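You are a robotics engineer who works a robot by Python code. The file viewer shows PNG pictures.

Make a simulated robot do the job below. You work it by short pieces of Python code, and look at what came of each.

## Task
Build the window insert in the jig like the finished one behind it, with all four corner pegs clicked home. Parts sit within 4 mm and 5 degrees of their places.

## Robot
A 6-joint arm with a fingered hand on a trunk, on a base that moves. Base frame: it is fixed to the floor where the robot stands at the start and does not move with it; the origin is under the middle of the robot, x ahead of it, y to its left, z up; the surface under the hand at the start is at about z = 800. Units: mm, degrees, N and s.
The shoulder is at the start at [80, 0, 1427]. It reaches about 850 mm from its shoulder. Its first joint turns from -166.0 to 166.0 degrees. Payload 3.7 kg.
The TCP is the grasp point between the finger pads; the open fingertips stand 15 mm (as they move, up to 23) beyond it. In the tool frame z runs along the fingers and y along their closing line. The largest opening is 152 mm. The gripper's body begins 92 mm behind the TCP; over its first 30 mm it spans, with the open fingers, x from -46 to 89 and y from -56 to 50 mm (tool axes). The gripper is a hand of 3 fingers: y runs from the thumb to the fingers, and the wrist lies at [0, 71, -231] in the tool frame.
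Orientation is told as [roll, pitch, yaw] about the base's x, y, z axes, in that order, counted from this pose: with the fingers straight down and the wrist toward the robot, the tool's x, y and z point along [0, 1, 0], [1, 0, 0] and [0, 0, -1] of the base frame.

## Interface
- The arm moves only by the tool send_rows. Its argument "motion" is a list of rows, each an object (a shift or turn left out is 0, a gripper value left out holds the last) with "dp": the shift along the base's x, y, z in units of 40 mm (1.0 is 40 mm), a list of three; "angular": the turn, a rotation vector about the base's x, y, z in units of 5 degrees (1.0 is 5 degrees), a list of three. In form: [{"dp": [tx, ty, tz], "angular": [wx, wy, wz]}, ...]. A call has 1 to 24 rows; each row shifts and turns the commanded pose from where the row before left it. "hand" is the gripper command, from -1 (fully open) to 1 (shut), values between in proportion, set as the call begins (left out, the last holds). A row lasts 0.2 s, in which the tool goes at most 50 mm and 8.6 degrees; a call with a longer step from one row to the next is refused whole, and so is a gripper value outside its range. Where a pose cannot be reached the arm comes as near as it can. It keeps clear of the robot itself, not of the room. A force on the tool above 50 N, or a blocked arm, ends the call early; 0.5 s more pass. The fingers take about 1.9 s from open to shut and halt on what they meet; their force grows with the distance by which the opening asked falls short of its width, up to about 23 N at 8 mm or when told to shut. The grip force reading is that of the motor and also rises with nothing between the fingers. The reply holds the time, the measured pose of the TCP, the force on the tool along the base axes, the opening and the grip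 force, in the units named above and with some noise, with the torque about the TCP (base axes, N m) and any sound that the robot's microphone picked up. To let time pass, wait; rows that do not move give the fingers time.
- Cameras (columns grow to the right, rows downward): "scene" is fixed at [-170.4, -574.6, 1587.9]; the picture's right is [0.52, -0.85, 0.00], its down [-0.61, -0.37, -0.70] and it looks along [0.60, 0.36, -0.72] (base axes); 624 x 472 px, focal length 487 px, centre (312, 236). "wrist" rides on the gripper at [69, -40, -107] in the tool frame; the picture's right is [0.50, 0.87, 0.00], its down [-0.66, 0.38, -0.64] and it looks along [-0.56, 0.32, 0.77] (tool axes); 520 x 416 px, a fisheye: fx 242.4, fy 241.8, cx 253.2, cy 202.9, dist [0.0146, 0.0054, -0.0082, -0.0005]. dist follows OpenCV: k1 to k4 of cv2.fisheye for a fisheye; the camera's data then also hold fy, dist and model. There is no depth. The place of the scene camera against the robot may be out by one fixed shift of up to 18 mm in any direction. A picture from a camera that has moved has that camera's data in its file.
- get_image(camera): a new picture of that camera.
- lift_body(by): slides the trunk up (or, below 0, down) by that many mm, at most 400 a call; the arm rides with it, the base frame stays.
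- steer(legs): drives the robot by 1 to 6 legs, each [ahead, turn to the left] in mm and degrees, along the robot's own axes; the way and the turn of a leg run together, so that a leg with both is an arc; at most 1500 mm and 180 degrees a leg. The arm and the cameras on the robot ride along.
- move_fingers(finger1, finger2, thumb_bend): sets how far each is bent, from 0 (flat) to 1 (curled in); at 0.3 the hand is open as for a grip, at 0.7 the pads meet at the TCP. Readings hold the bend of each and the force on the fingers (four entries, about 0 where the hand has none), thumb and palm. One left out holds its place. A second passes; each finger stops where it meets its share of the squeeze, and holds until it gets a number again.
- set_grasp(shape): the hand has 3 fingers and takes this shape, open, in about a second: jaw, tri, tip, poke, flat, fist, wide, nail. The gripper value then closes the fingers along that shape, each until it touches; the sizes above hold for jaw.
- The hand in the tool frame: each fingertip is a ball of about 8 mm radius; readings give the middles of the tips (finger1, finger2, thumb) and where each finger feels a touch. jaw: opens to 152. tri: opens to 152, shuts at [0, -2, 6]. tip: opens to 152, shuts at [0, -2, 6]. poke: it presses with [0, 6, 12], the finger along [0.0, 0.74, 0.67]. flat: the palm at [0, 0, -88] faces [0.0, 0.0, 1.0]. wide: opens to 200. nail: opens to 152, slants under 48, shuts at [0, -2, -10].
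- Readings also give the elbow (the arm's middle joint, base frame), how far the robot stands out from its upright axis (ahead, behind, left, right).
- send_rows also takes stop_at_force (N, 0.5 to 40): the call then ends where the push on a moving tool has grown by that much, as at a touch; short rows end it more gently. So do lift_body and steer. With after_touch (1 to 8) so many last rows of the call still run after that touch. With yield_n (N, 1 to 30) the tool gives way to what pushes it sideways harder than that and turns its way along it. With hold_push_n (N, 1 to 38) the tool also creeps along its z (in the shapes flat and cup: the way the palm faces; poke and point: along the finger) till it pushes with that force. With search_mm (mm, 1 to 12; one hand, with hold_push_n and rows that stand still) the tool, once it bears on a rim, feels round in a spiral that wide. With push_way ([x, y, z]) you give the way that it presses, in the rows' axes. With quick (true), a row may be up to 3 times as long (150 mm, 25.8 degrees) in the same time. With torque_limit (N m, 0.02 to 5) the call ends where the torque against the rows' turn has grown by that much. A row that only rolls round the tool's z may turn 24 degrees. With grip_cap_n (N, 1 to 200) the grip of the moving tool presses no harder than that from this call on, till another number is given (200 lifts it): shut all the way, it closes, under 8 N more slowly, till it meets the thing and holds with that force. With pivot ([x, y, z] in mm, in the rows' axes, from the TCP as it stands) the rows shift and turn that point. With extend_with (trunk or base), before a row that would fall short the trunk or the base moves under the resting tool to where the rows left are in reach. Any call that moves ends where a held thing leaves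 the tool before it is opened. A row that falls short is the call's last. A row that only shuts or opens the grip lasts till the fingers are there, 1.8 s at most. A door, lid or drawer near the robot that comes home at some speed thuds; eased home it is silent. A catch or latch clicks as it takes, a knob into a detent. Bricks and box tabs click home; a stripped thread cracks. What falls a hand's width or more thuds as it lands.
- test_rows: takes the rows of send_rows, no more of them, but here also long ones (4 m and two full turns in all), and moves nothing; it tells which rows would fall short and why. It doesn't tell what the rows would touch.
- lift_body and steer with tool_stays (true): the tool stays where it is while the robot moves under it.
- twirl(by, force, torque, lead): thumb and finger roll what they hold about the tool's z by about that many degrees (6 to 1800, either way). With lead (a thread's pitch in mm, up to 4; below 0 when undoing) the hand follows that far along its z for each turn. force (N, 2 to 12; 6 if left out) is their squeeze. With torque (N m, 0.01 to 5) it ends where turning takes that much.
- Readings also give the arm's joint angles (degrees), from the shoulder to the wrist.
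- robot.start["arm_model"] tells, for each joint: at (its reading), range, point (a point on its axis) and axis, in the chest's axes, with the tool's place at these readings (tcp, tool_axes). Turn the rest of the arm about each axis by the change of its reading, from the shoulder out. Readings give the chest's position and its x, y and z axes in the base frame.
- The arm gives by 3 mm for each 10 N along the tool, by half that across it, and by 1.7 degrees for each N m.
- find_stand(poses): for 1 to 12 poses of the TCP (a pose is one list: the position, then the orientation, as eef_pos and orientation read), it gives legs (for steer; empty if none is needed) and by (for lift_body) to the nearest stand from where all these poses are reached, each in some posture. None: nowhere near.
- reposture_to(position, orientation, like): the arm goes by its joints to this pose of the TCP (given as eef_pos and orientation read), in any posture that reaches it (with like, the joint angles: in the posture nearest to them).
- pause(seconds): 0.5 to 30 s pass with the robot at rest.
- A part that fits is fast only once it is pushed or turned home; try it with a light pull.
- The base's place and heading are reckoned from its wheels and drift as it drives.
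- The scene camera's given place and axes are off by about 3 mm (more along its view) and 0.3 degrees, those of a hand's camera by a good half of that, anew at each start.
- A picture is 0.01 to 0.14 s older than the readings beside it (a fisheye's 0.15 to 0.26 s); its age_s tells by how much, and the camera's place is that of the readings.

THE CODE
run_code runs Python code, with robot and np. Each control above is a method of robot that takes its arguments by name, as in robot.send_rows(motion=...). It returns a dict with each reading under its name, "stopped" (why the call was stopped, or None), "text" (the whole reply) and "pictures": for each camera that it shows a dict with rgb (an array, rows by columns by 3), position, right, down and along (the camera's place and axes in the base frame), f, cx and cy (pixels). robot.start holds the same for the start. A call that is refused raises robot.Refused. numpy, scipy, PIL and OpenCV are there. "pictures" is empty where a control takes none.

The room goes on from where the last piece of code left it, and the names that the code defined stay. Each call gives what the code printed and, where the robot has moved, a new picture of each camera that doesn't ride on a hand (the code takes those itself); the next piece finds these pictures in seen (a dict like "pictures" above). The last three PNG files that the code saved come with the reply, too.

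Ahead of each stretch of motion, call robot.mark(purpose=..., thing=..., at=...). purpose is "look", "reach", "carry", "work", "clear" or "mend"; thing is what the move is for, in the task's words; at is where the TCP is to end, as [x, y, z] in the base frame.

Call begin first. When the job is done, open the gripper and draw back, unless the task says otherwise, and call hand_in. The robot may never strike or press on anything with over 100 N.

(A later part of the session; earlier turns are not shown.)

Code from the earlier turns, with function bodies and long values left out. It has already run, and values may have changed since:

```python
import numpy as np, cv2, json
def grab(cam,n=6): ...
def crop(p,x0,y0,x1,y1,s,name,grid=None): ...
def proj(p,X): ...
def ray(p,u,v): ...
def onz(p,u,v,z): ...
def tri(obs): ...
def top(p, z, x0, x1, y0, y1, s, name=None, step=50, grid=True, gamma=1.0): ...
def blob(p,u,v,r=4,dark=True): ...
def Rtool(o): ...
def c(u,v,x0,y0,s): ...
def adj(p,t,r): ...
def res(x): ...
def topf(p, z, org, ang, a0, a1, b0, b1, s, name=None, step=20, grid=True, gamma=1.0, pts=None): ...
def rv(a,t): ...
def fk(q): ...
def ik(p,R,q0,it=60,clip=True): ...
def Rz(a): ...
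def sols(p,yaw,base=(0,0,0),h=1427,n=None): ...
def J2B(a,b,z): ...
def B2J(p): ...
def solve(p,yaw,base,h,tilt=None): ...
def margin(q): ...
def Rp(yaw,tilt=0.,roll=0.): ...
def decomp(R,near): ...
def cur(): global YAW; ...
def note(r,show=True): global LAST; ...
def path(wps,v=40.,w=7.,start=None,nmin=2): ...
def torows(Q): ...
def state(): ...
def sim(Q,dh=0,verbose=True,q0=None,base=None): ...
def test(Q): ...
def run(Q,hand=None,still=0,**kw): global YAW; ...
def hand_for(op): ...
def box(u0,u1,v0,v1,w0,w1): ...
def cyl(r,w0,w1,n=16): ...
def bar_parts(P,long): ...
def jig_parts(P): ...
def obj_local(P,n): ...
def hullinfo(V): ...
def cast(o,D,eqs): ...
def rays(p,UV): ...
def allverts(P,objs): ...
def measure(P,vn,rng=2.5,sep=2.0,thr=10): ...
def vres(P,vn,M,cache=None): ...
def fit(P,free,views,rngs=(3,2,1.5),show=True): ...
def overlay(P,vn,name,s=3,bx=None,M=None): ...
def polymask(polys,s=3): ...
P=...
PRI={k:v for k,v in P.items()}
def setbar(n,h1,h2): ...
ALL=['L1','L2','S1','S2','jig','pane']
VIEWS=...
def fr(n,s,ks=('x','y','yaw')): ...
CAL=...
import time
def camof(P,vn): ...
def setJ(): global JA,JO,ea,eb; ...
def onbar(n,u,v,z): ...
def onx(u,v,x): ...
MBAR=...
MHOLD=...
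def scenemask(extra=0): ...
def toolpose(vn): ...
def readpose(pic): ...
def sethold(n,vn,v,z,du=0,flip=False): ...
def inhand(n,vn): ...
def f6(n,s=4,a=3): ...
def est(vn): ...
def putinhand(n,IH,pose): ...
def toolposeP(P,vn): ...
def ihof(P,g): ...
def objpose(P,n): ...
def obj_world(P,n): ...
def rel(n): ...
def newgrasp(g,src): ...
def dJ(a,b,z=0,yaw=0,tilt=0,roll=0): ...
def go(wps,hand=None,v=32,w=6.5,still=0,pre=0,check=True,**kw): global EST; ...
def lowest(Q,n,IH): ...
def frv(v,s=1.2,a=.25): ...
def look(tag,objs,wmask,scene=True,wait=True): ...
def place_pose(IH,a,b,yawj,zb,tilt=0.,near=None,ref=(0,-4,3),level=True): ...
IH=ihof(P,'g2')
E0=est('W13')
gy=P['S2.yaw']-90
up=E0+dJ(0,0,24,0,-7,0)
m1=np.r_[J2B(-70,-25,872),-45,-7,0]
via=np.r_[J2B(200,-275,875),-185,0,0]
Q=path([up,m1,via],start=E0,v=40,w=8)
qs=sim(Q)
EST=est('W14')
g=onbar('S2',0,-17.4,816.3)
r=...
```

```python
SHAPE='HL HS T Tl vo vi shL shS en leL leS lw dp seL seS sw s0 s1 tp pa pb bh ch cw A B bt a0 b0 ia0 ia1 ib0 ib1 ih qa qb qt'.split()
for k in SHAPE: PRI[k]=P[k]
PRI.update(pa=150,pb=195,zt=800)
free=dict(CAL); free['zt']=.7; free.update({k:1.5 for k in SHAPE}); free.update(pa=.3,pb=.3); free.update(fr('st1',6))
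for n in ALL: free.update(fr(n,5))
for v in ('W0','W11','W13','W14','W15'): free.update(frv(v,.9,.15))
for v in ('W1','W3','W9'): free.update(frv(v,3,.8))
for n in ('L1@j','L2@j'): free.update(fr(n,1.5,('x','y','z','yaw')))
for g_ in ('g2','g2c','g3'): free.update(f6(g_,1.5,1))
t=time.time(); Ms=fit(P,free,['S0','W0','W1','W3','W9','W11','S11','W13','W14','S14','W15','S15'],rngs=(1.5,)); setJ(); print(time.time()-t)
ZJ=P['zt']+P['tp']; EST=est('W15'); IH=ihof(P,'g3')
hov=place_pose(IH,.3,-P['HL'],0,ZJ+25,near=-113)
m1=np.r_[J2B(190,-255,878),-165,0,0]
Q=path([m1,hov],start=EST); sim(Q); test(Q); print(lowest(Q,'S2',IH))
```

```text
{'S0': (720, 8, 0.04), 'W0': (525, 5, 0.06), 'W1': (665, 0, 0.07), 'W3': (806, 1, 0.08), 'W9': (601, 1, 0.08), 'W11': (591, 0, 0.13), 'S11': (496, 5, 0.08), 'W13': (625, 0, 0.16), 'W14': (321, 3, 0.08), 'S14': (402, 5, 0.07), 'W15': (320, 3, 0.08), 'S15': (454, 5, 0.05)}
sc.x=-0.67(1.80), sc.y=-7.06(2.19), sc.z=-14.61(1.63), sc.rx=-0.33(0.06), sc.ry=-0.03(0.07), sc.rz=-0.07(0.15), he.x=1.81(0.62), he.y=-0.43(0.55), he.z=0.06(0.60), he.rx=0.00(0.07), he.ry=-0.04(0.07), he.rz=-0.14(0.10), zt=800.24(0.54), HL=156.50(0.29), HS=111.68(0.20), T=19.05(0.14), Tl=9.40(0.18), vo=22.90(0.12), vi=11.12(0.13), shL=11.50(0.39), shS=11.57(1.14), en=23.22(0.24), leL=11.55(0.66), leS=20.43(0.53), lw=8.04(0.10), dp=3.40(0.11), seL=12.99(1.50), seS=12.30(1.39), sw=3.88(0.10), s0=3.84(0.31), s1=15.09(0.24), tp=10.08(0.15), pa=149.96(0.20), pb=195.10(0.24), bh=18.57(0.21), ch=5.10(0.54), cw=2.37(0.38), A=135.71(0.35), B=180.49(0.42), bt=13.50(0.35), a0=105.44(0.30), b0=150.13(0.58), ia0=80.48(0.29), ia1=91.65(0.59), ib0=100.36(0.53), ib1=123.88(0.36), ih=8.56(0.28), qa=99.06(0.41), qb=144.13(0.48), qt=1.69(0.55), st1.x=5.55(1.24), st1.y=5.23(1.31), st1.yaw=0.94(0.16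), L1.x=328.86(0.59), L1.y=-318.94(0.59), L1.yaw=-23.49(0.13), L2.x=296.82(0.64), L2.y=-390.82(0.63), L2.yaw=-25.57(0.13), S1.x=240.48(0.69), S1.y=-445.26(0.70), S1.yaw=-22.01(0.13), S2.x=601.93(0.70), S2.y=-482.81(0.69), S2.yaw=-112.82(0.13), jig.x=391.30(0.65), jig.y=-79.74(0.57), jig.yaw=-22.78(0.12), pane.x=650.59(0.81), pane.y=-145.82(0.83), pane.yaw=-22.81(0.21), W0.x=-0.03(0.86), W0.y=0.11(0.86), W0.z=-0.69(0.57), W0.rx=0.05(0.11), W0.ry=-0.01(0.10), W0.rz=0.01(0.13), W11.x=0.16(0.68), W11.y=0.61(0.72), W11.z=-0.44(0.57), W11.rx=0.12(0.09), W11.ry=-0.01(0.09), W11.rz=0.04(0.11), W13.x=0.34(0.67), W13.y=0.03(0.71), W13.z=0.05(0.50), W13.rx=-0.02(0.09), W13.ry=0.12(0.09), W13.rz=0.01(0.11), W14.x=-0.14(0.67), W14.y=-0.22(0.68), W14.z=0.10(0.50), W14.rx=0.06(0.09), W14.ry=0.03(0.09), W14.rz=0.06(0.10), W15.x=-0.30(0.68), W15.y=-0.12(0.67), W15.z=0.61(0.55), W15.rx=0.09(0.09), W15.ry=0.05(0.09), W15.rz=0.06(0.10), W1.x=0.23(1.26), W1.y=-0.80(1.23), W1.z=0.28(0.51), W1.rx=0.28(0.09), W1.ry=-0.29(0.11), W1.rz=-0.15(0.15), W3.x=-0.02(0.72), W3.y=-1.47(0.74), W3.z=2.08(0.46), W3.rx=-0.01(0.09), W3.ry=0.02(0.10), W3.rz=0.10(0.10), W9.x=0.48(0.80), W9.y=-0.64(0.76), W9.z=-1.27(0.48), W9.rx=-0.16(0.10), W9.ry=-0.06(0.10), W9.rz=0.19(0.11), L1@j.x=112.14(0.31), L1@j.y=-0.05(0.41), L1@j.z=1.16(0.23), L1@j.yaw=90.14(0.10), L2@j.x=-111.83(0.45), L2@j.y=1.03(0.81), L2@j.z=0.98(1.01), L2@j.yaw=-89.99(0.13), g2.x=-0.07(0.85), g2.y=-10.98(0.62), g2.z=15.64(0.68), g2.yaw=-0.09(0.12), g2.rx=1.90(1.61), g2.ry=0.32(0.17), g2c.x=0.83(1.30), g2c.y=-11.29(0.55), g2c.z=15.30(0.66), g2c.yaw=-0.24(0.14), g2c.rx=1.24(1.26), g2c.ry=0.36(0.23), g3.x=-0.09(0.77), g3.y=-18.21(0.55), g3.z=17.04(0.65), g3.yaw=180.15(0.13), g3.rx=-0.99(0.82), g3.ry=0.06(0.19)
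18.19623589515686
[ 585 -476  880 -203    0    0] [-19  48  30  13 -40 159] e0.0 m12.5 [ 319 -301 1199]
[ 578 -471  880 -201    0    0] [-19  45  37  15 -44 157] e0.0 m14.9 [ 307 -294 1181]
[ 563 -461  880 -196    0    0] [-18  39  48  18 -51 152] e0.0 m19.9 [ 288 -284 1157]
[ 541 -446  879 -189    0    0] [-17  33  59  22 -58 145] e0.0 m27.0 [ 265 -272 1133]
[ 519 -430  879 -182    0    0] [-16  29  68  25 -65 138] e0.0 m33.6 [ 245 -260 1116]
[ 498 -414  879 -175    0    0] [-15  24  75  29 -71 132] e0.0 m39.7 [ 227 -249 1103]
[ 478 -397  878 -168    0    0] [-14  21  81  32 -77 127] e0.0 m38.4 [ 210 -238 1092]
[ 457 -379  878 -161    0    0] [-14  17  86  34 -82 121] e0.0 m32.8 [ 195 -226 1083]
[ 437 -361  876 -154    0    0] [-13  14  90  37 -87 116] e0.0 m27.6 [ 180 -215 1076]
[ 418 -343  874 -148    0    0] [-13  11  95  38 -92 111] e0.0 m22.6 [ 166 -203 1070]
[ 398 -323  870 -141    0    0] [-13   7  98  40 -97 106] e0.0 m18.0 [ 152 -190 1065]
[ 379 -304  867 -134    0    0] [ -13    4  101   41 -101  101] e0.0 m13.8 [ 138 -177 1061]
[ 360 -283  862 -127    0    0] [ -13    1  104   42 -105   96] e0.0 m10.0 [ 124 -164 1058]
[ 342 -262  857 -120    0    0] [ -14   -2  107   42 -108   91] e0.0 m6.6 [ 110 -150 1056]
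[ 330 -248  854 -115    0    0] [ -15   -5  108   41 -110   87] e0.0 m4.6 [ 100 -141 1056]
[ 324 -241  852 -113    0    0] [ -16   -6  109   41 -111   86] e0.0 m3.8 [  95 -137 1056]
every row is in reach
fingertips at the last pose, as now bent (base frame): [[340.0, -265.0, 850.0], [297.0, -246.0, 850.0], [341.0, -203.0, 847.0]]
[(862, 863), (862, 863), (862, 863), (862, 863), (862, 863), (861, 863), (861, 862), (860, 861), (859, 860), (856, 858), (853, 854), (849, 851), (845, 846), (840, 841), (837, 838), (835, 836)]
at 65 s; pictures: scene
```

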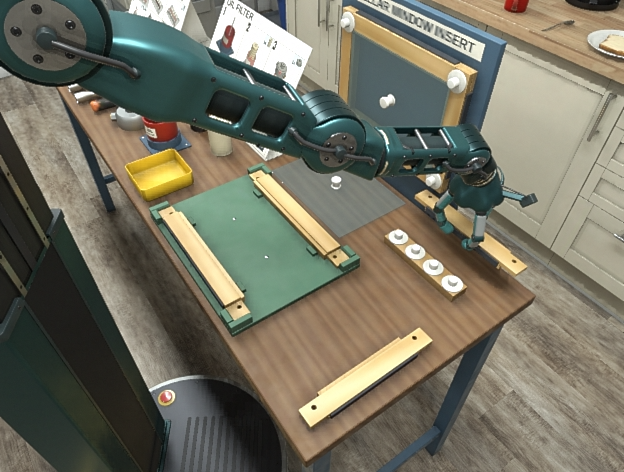

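```python
r=go([m1,hov],still=3)
look('16',['S2@g3:16','L2@j','L1@j','S1','jig','pane'],MHOLD,wait=False)
fr_=frv('W16'); fr_.update(f6('g3',.7,.5))
Ms=fit(P,fr_,['W16','S16','W15','S15'],rngs=(5,3,1.5)); print(rel('S2@g3:16'),est('W16'),EST)
overlay(P,'W16','a.png',3); overlay(P,'S16','b.png',7,(190,190,400,360))
```

```text
t 69.0 pose [ 324.6 -242.1  852.9 -113.1    0.    -0.1] J [   1.4 -175.5] F [0.1, -0.4, -1.7] T [0.0, 0.01, -0.01] open 60.4 gf 19.9 ff [12.3, 12.0, 0.1, 0.0, 24.5, 0.0] q [-15.4, -5.2, 0.0, 108.9, 41.3, -111.3, 85.9] h 1398.8 | stop None ['mean force: [0.15, 0.0, -0.85]', 'touch: [[23.4, 7.6, 4.2], [-24.7, 7.9, 3.7], [0.0, -38.4, 6.7]]', "joints allow a turn about the tool's z of: [80.0, 0.0]"]
{'W16': (498, 1, 0.2), 'S16': (353, 4, 0.07), 'W15': (329, 3, 0.12), 'S15': (455, 5, 0.05)}
W16.x=-0.11(0.42), W16.y=1.55(0.52), W16.z=-0.19(0.31), W16.rx=-0.15(0.07), W16.ry=0.07(0.11), W16.rz=-0.06(0.09), g3.x=-0.55(0.25), g3.y=-18.07(0.13), g3.z=17.02(0.19), g3.yaw=180.14(0.05), g3.rx=-1.27(0.50), g3.ry=0.07(0.09)
J [   1.11 -157.67] z 24.85 yaw -0.30 rx -1.46 ry 0.08 [ 324.68354969 -242.30894826  852.25330787 -113.22242612   -0.19033355   -0.011894  ] [ 323.94305546 -241.00101107  852.29560278 -112.92909432    0.            0.0636665 ]
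at 69 s; pictures: scene, a.png, b.png
```

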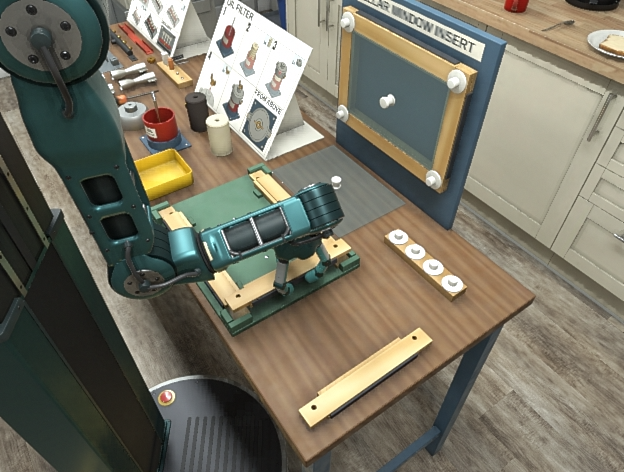

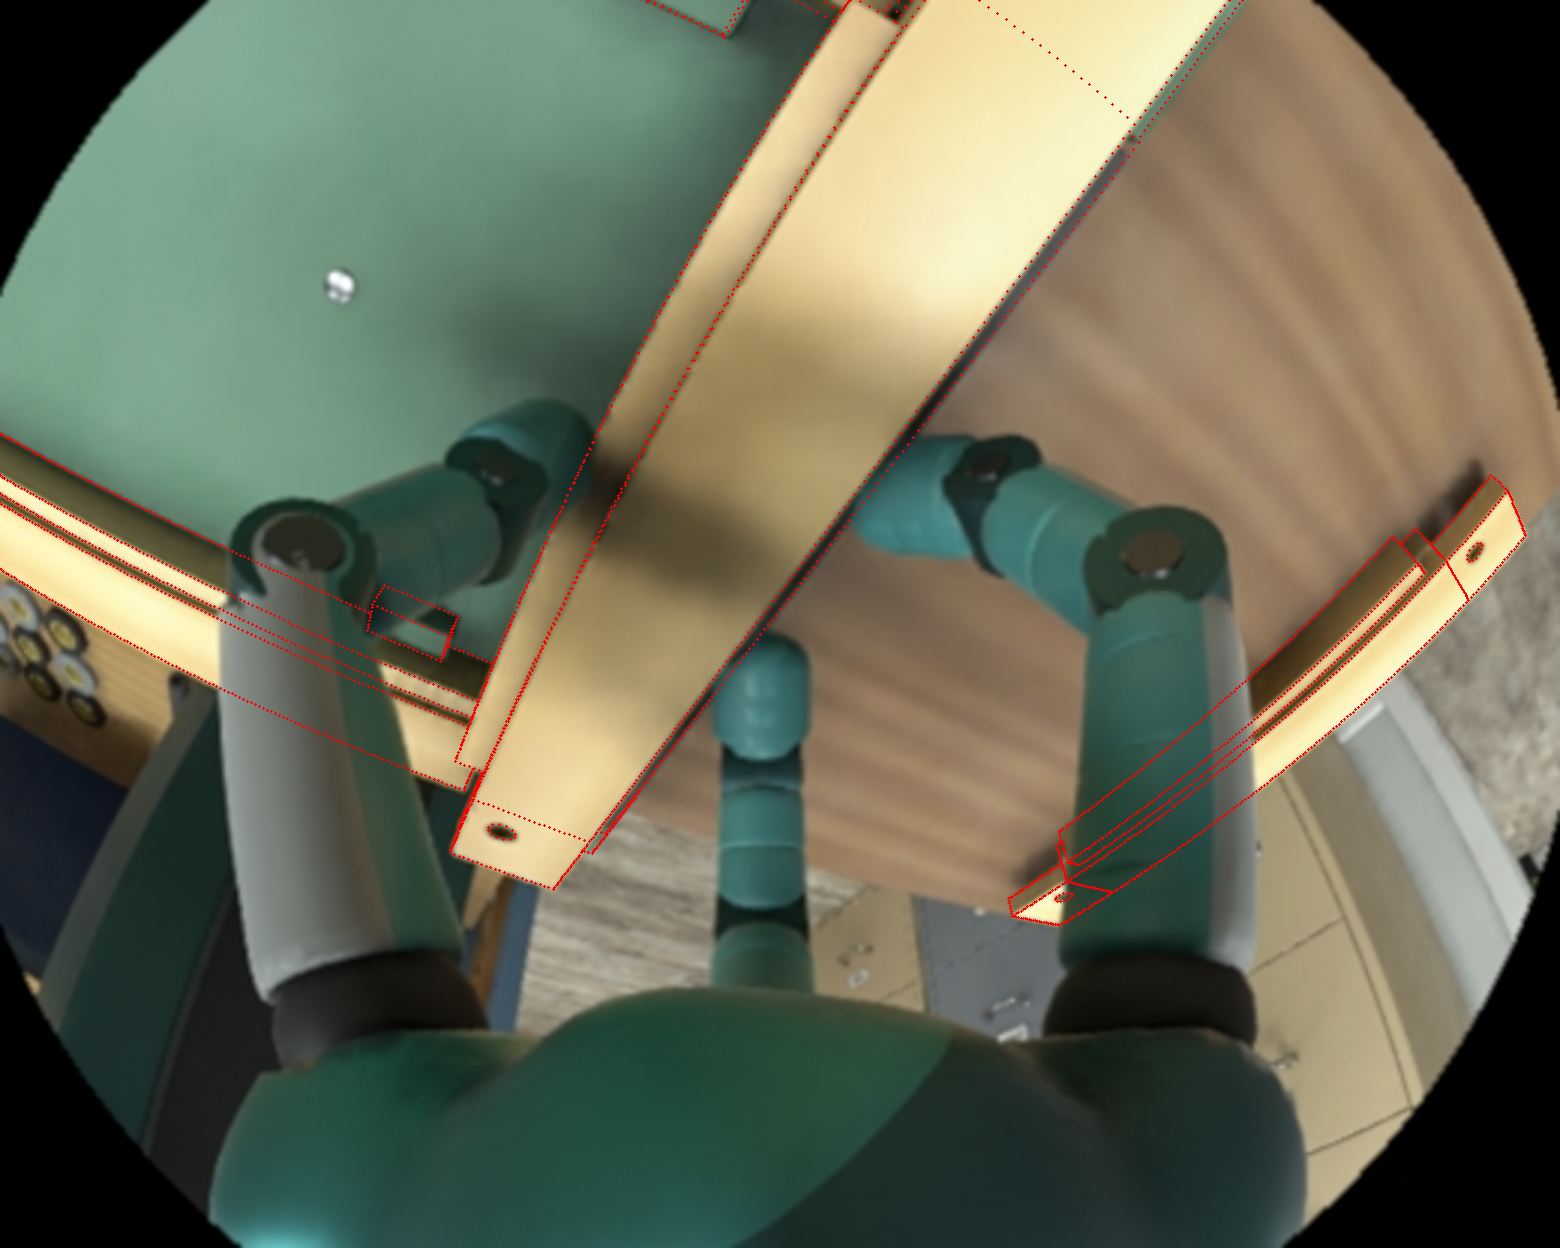

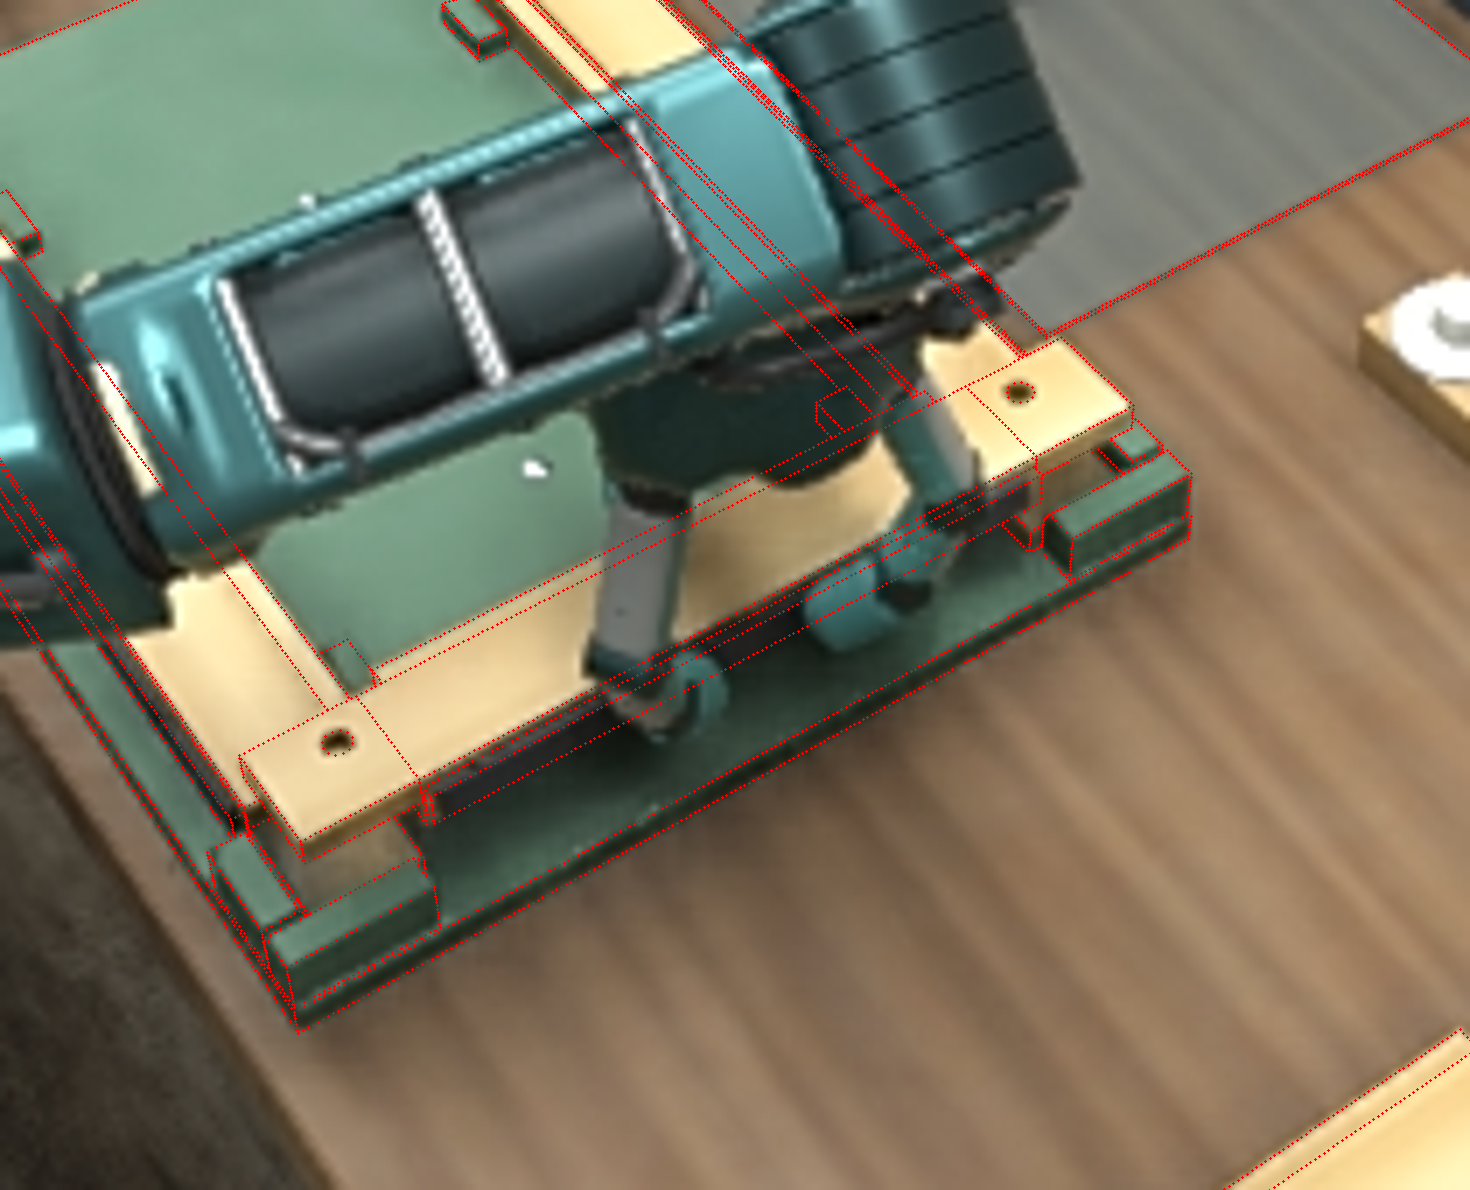

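```python
EST=est('W16'); IH=ihof(P,'g3')
wp=[place_pose(IH,.2,-156.9,0,ZJ+h,ref=(0,-4,8)) for h in (18,-1.2)]
r=go(wp,v=3,stop_at_force=8,still=3)
newgrasp('g3b','g3')
look('17',['S2@g3b:17','L2@j','L1@j','S1','jig','pane'],MHOLD,wait=r['stopped'] is not None)
fr_=frv('W17'); fr_.update(f6('g3b',.7,.7))
Ms=fit(P,fr_,['W17','S17'],rngs=(4,2,1.5)); print(rel('S2@g3b:17'),est('W17'),EST)
overlay(P,'W17','a.png',3); overlay(P,'S17','b.png',7,(190,190,400,360))
```

```text
t 71.4 pose [ 324.5 -243.1  834.9 -112.7    0.4    0.7] J [   1.7 -176.5] F [0.0, -0.2, 0.4] T [-0.03, -0.14, -0.08] open 60.4 gf 22.0 ff [14.9, 12.4, 0.0, 0.0, 27.5, 0.0] q [-15.0, -5.9, 0.0, 105.6, 40.8, -108.3, 82.2] h 1398.7 | stop stopped in row 10: the force on the tool changed by as much as was asked; the commanded pose now lies on the row's line, as far along as the tool got ['touch: [[23.0, 7.9, 4.8], [-23.6, 8.5, 3.8], [0.4, -38.5, 5.1]]', "joints allow a turn about the tool's z of: [80.0, -10.0]", "stopped in row 10: the force on the tool changed by as much as was asked; the commanded pose now lies on the row's line, as far along as the tool got"]
t 72.0 pose [ 324.1 -243.6  834.4 -113.     0.4    0.2] J [   1.5 -177.1] F [1.0, 1.2, -1.6] T [0.02, -0.03, -0.09] open 60.4 gf 21.8 ff [13.8, 12.5, 0.0, 0.0, 27.2, 0.0] q [-15.0, -5.7, 0.0, 105.3, 40.7, -108.5, 82.6] h 1398.7 | stop None ['mean force: [1.23, 0.19, -0.75]', 'touch: [[23.0, 8.7, 4.6], [-24.2, 8.1, 3.7], [-1.2, -37.6, 5.0]]']
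{'W17': (519, 1, 0.14), 'S17': (353, 4, 0.07)}
W17.x=-0.17(0.30), W17.y=0.33(0.29), W17.z=0.04(0.23), W17.rx=-0.29(0.04), W17.ry=-0.11(0.10), W17.rz=0.08(0.08), g3b.x=-0.22(0.27), g3b.y=-17.72(0.22), g3b.z=17.37(0.28), g3b.yaw=179.93(0.07), g3b.rx=-1.23(0.76), g3b.ry=-1.04(0.16)
J [   0.1  -157.52] z 6.58 yaw -0.21 rx -1.17 ry -1.39 [ 323.59903368 -241.40104703  834.25657457 -112.90550946    0.06576943    0.35680607] [ 324.5 -243.1  834.9 -112.7    0.4    0.7]
at 72 s; pictures: scene, a.png, b.png
```

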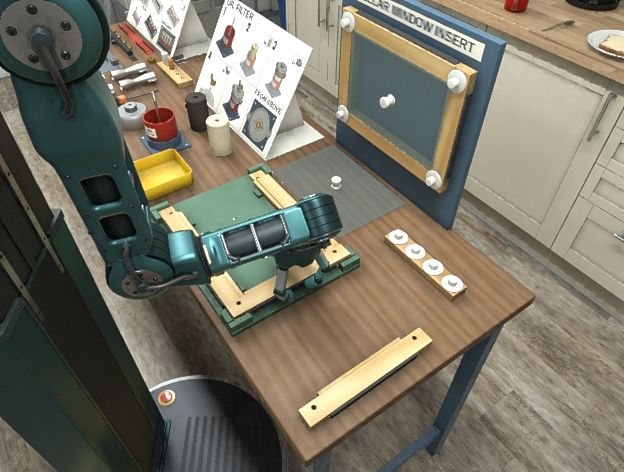

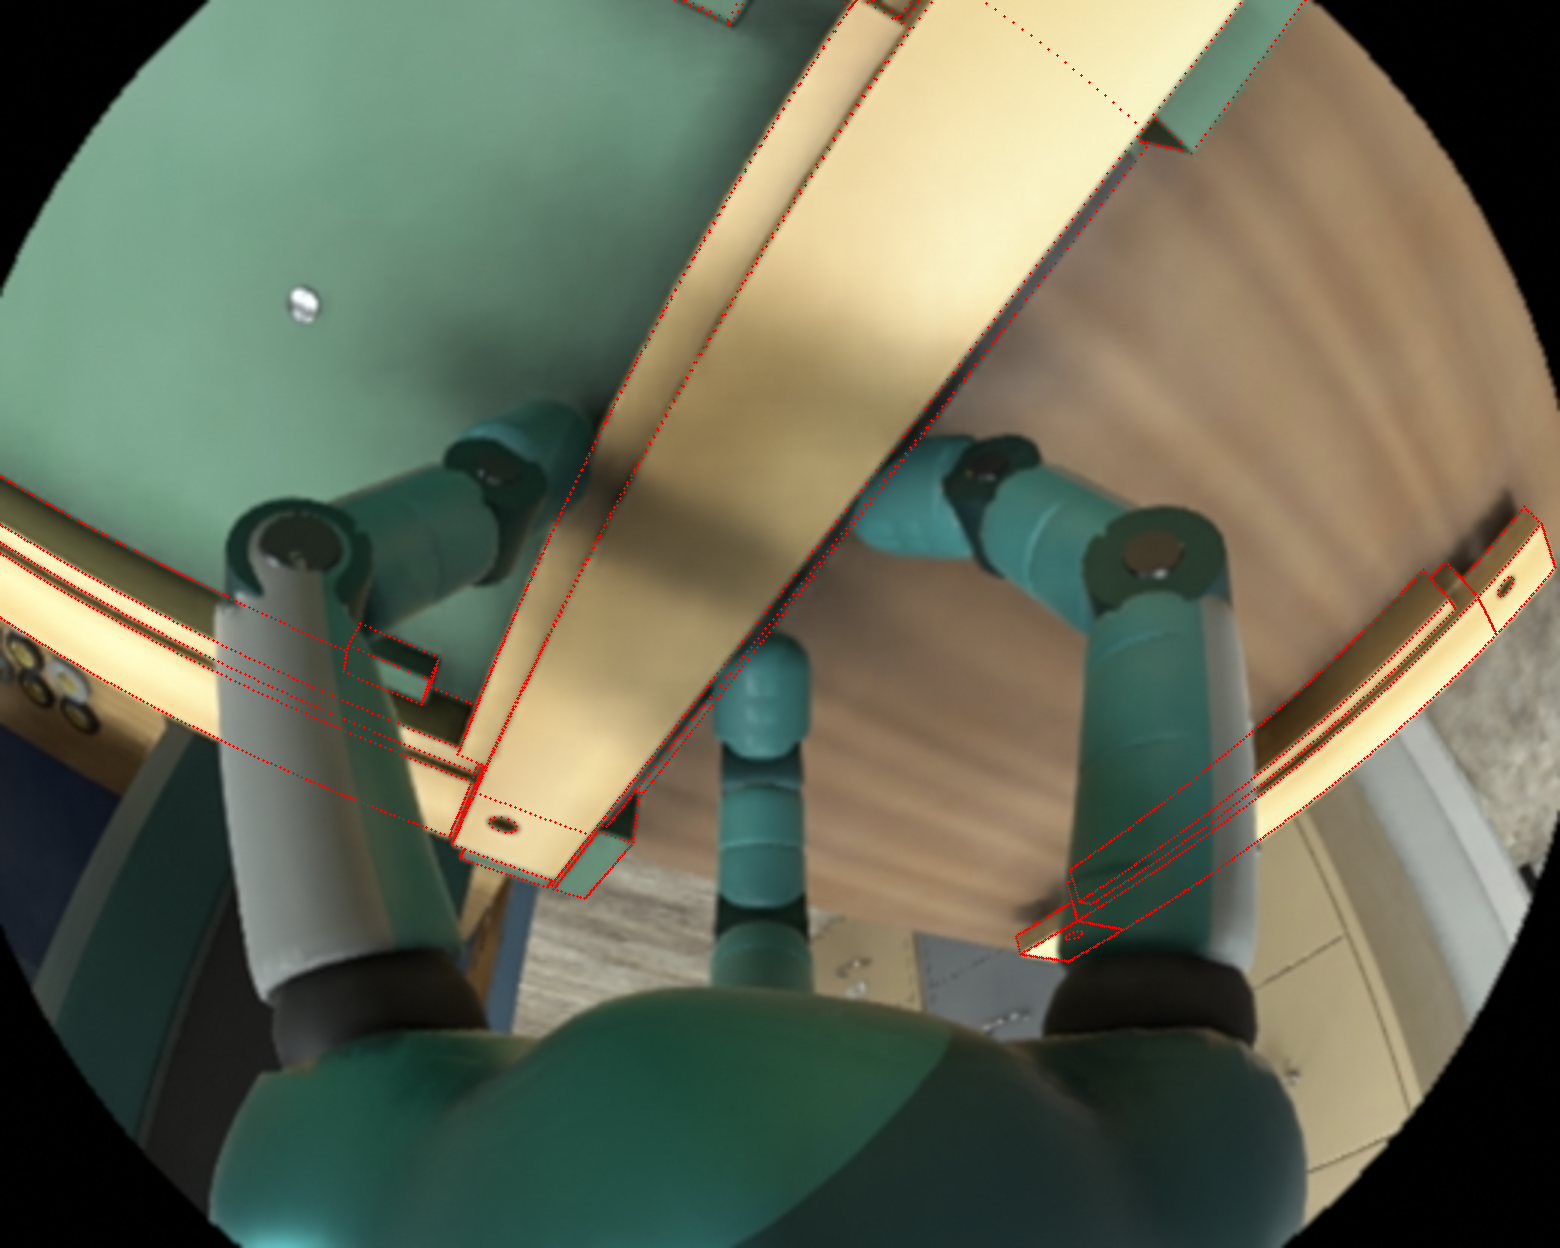

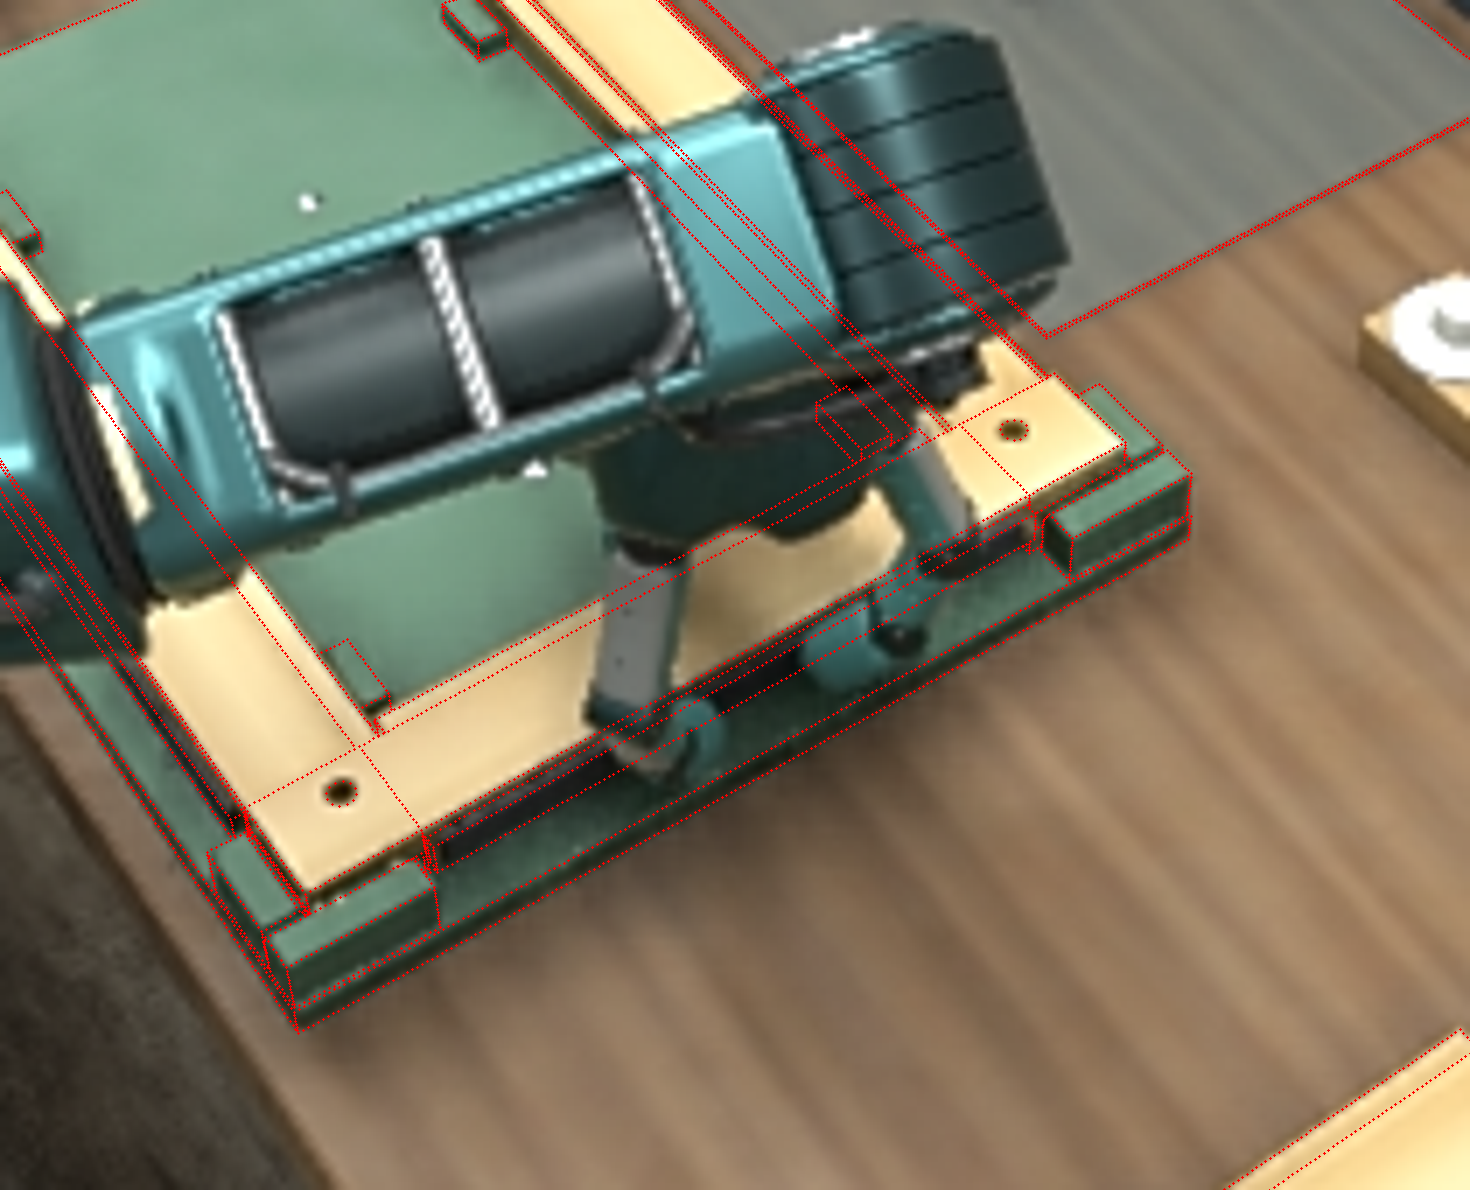

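```python
crop(VIEWS['S17']['pic'],315,232,370,282,22,'a.png')
crop(VIEWS['W17']['pic'],220,0,440,70,7,'b.png')
crop(VIEWS['W17']['pic'],120,220,230,310,11,'c.png')
```

```text
at 72 s; pictures: a.png, b.png, c.png
```

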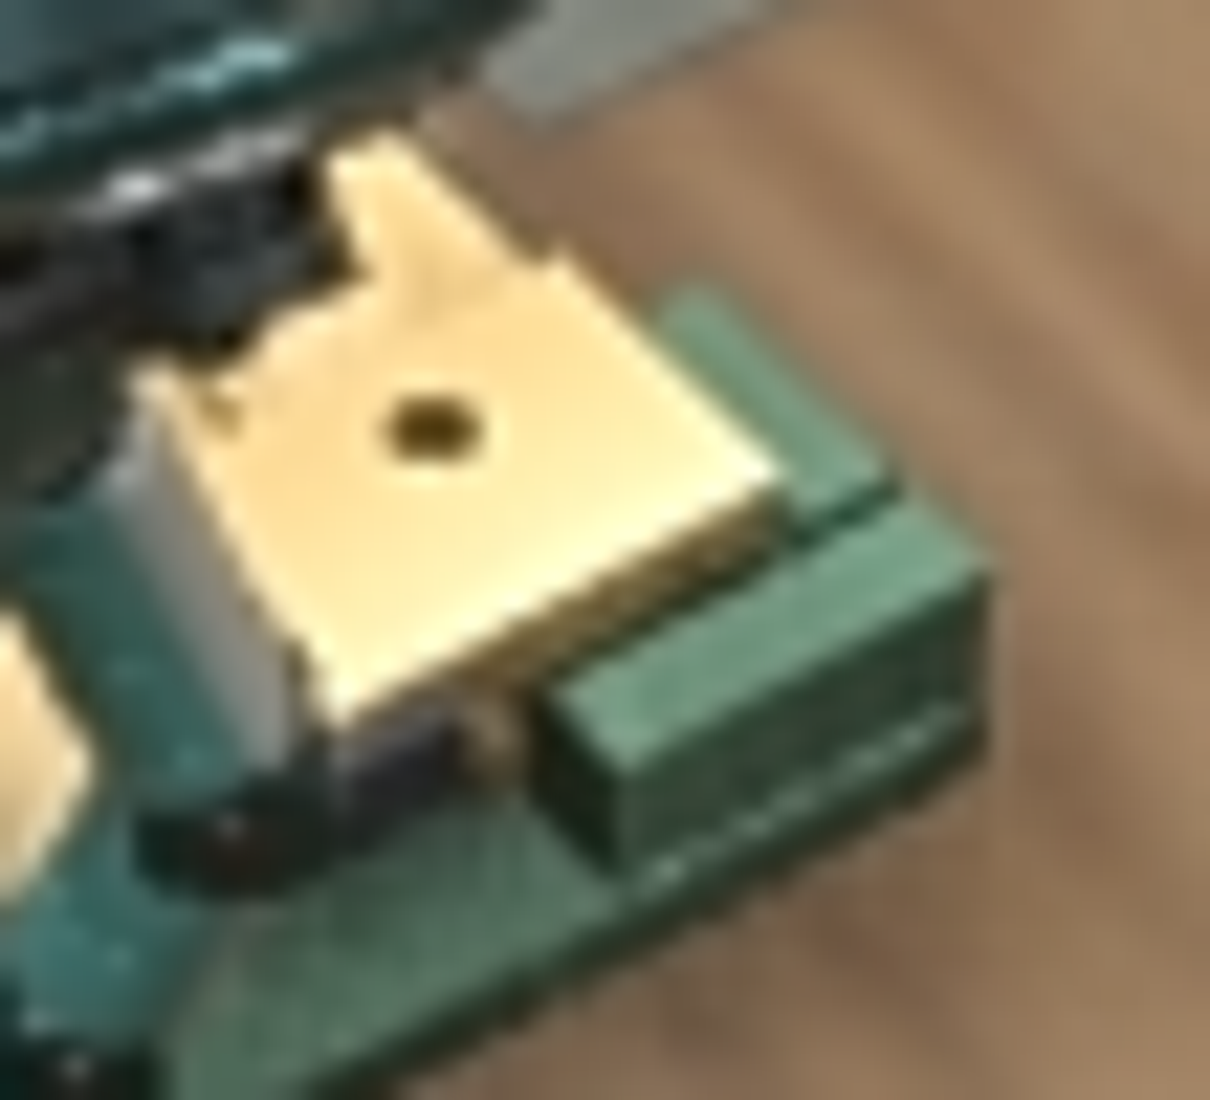

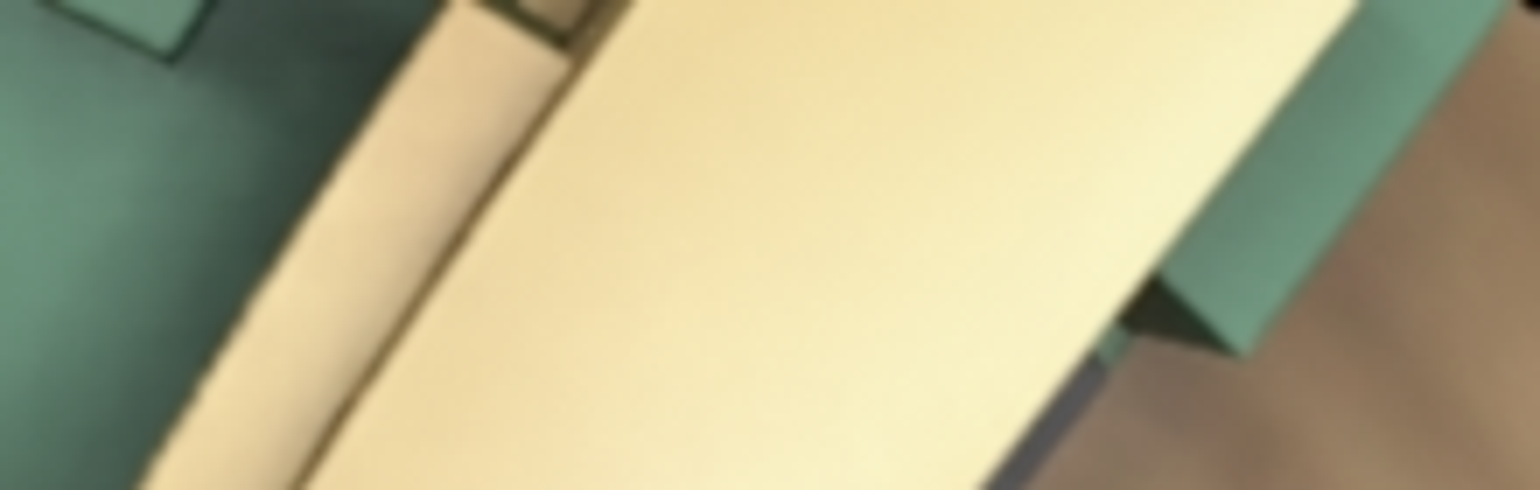

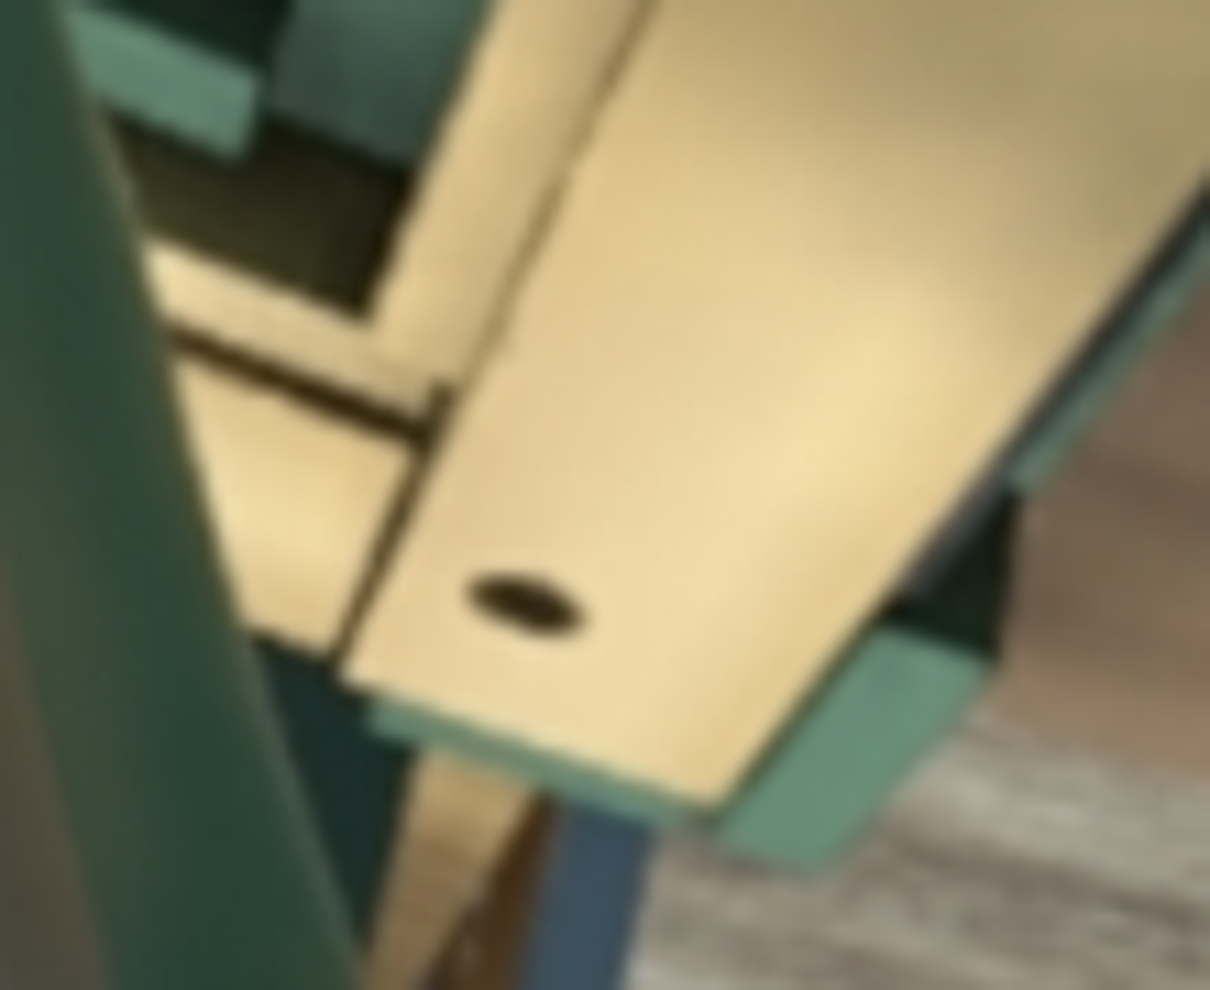

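```python
EST=est('W17')
r=go([EST+dJ(.3,.7,0,.35,0,0),EST+dJ(.3,.7,-8,.35,0,0)],v=2,stop_at_force=12,still=3)
newgrasp('g3c','g3b')
look('18',['S2@g3c:18','L2@j','L1@j','S1','jig','pane'],MHOLD,wait=r['stopped'] is not None)
fr_=frv('W18'); fr_.update(f6('g3c',.7,1))
Ms=fit(P,fr_,['W18','S18'],rngs=(5,3,2,1.5)); print(rel('S2@g3c:18'),est('W18'),EST)
overlay(P,'W18','a.png',3); overlay(P,'S18','b.png',7,(190,190,400,360))
```

```text
t 74.5 pose [ 325.3 -241.6  829.4 -112.8    0.5    0.2] J [   1.8 -174.8] F [-0.7, -1.0, 4.6] T [0.13, -0.01, -0.12] open 60.8 gf 22.2 ff [14.7, 12.5, 0.0, 0.0, 27.1, 0.1] q [-15.0, -5.5, 0.0, 103.7, 40.5, -107.7, 81.6] h 1399.1 | stop None ['mean force: [-0.5, -0.35, 5.54]', 'touch: [[24.3, 8.5, 3.9], [-24.2, 7.7, 4.3], [0.1, -38.5, 4.5]]', "joints allow a turn about the tool's z of: [80.0, -10.0]"]
{'W18': (601, 1, 0.13), 'S18': (346, 4, 0.07)}
W18.x=0.27(0.28), W18.y=1.56(0.23), W18.z=-0.56(0.22), W18.rx=-0.41(0.04), W18.ry=0.05(0.10), W18.rz=0.04(0.07), g3c.x=-0.54(0.29), g3c.y=-17.91(0.22), g3c.z=16.44(0.30), g3c.yaw=179.92(0.08), g3c.rx=-1.17(0.82), g3c.ry=0.24(0.17)
J [  -0.19 -157.04] z 1.18 yaw 0.07 rx -0.99 ry -0.03 [ 323.83586285 -241.21871353  827.89656371 -112.61936623    0.17354234    0.27428898] [ 324.14662619 -240.87176218  826.25657457 -112.55550946    0.06576943    0.35680607]
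at 74 s; pictures: scene, a.png, b.png
```

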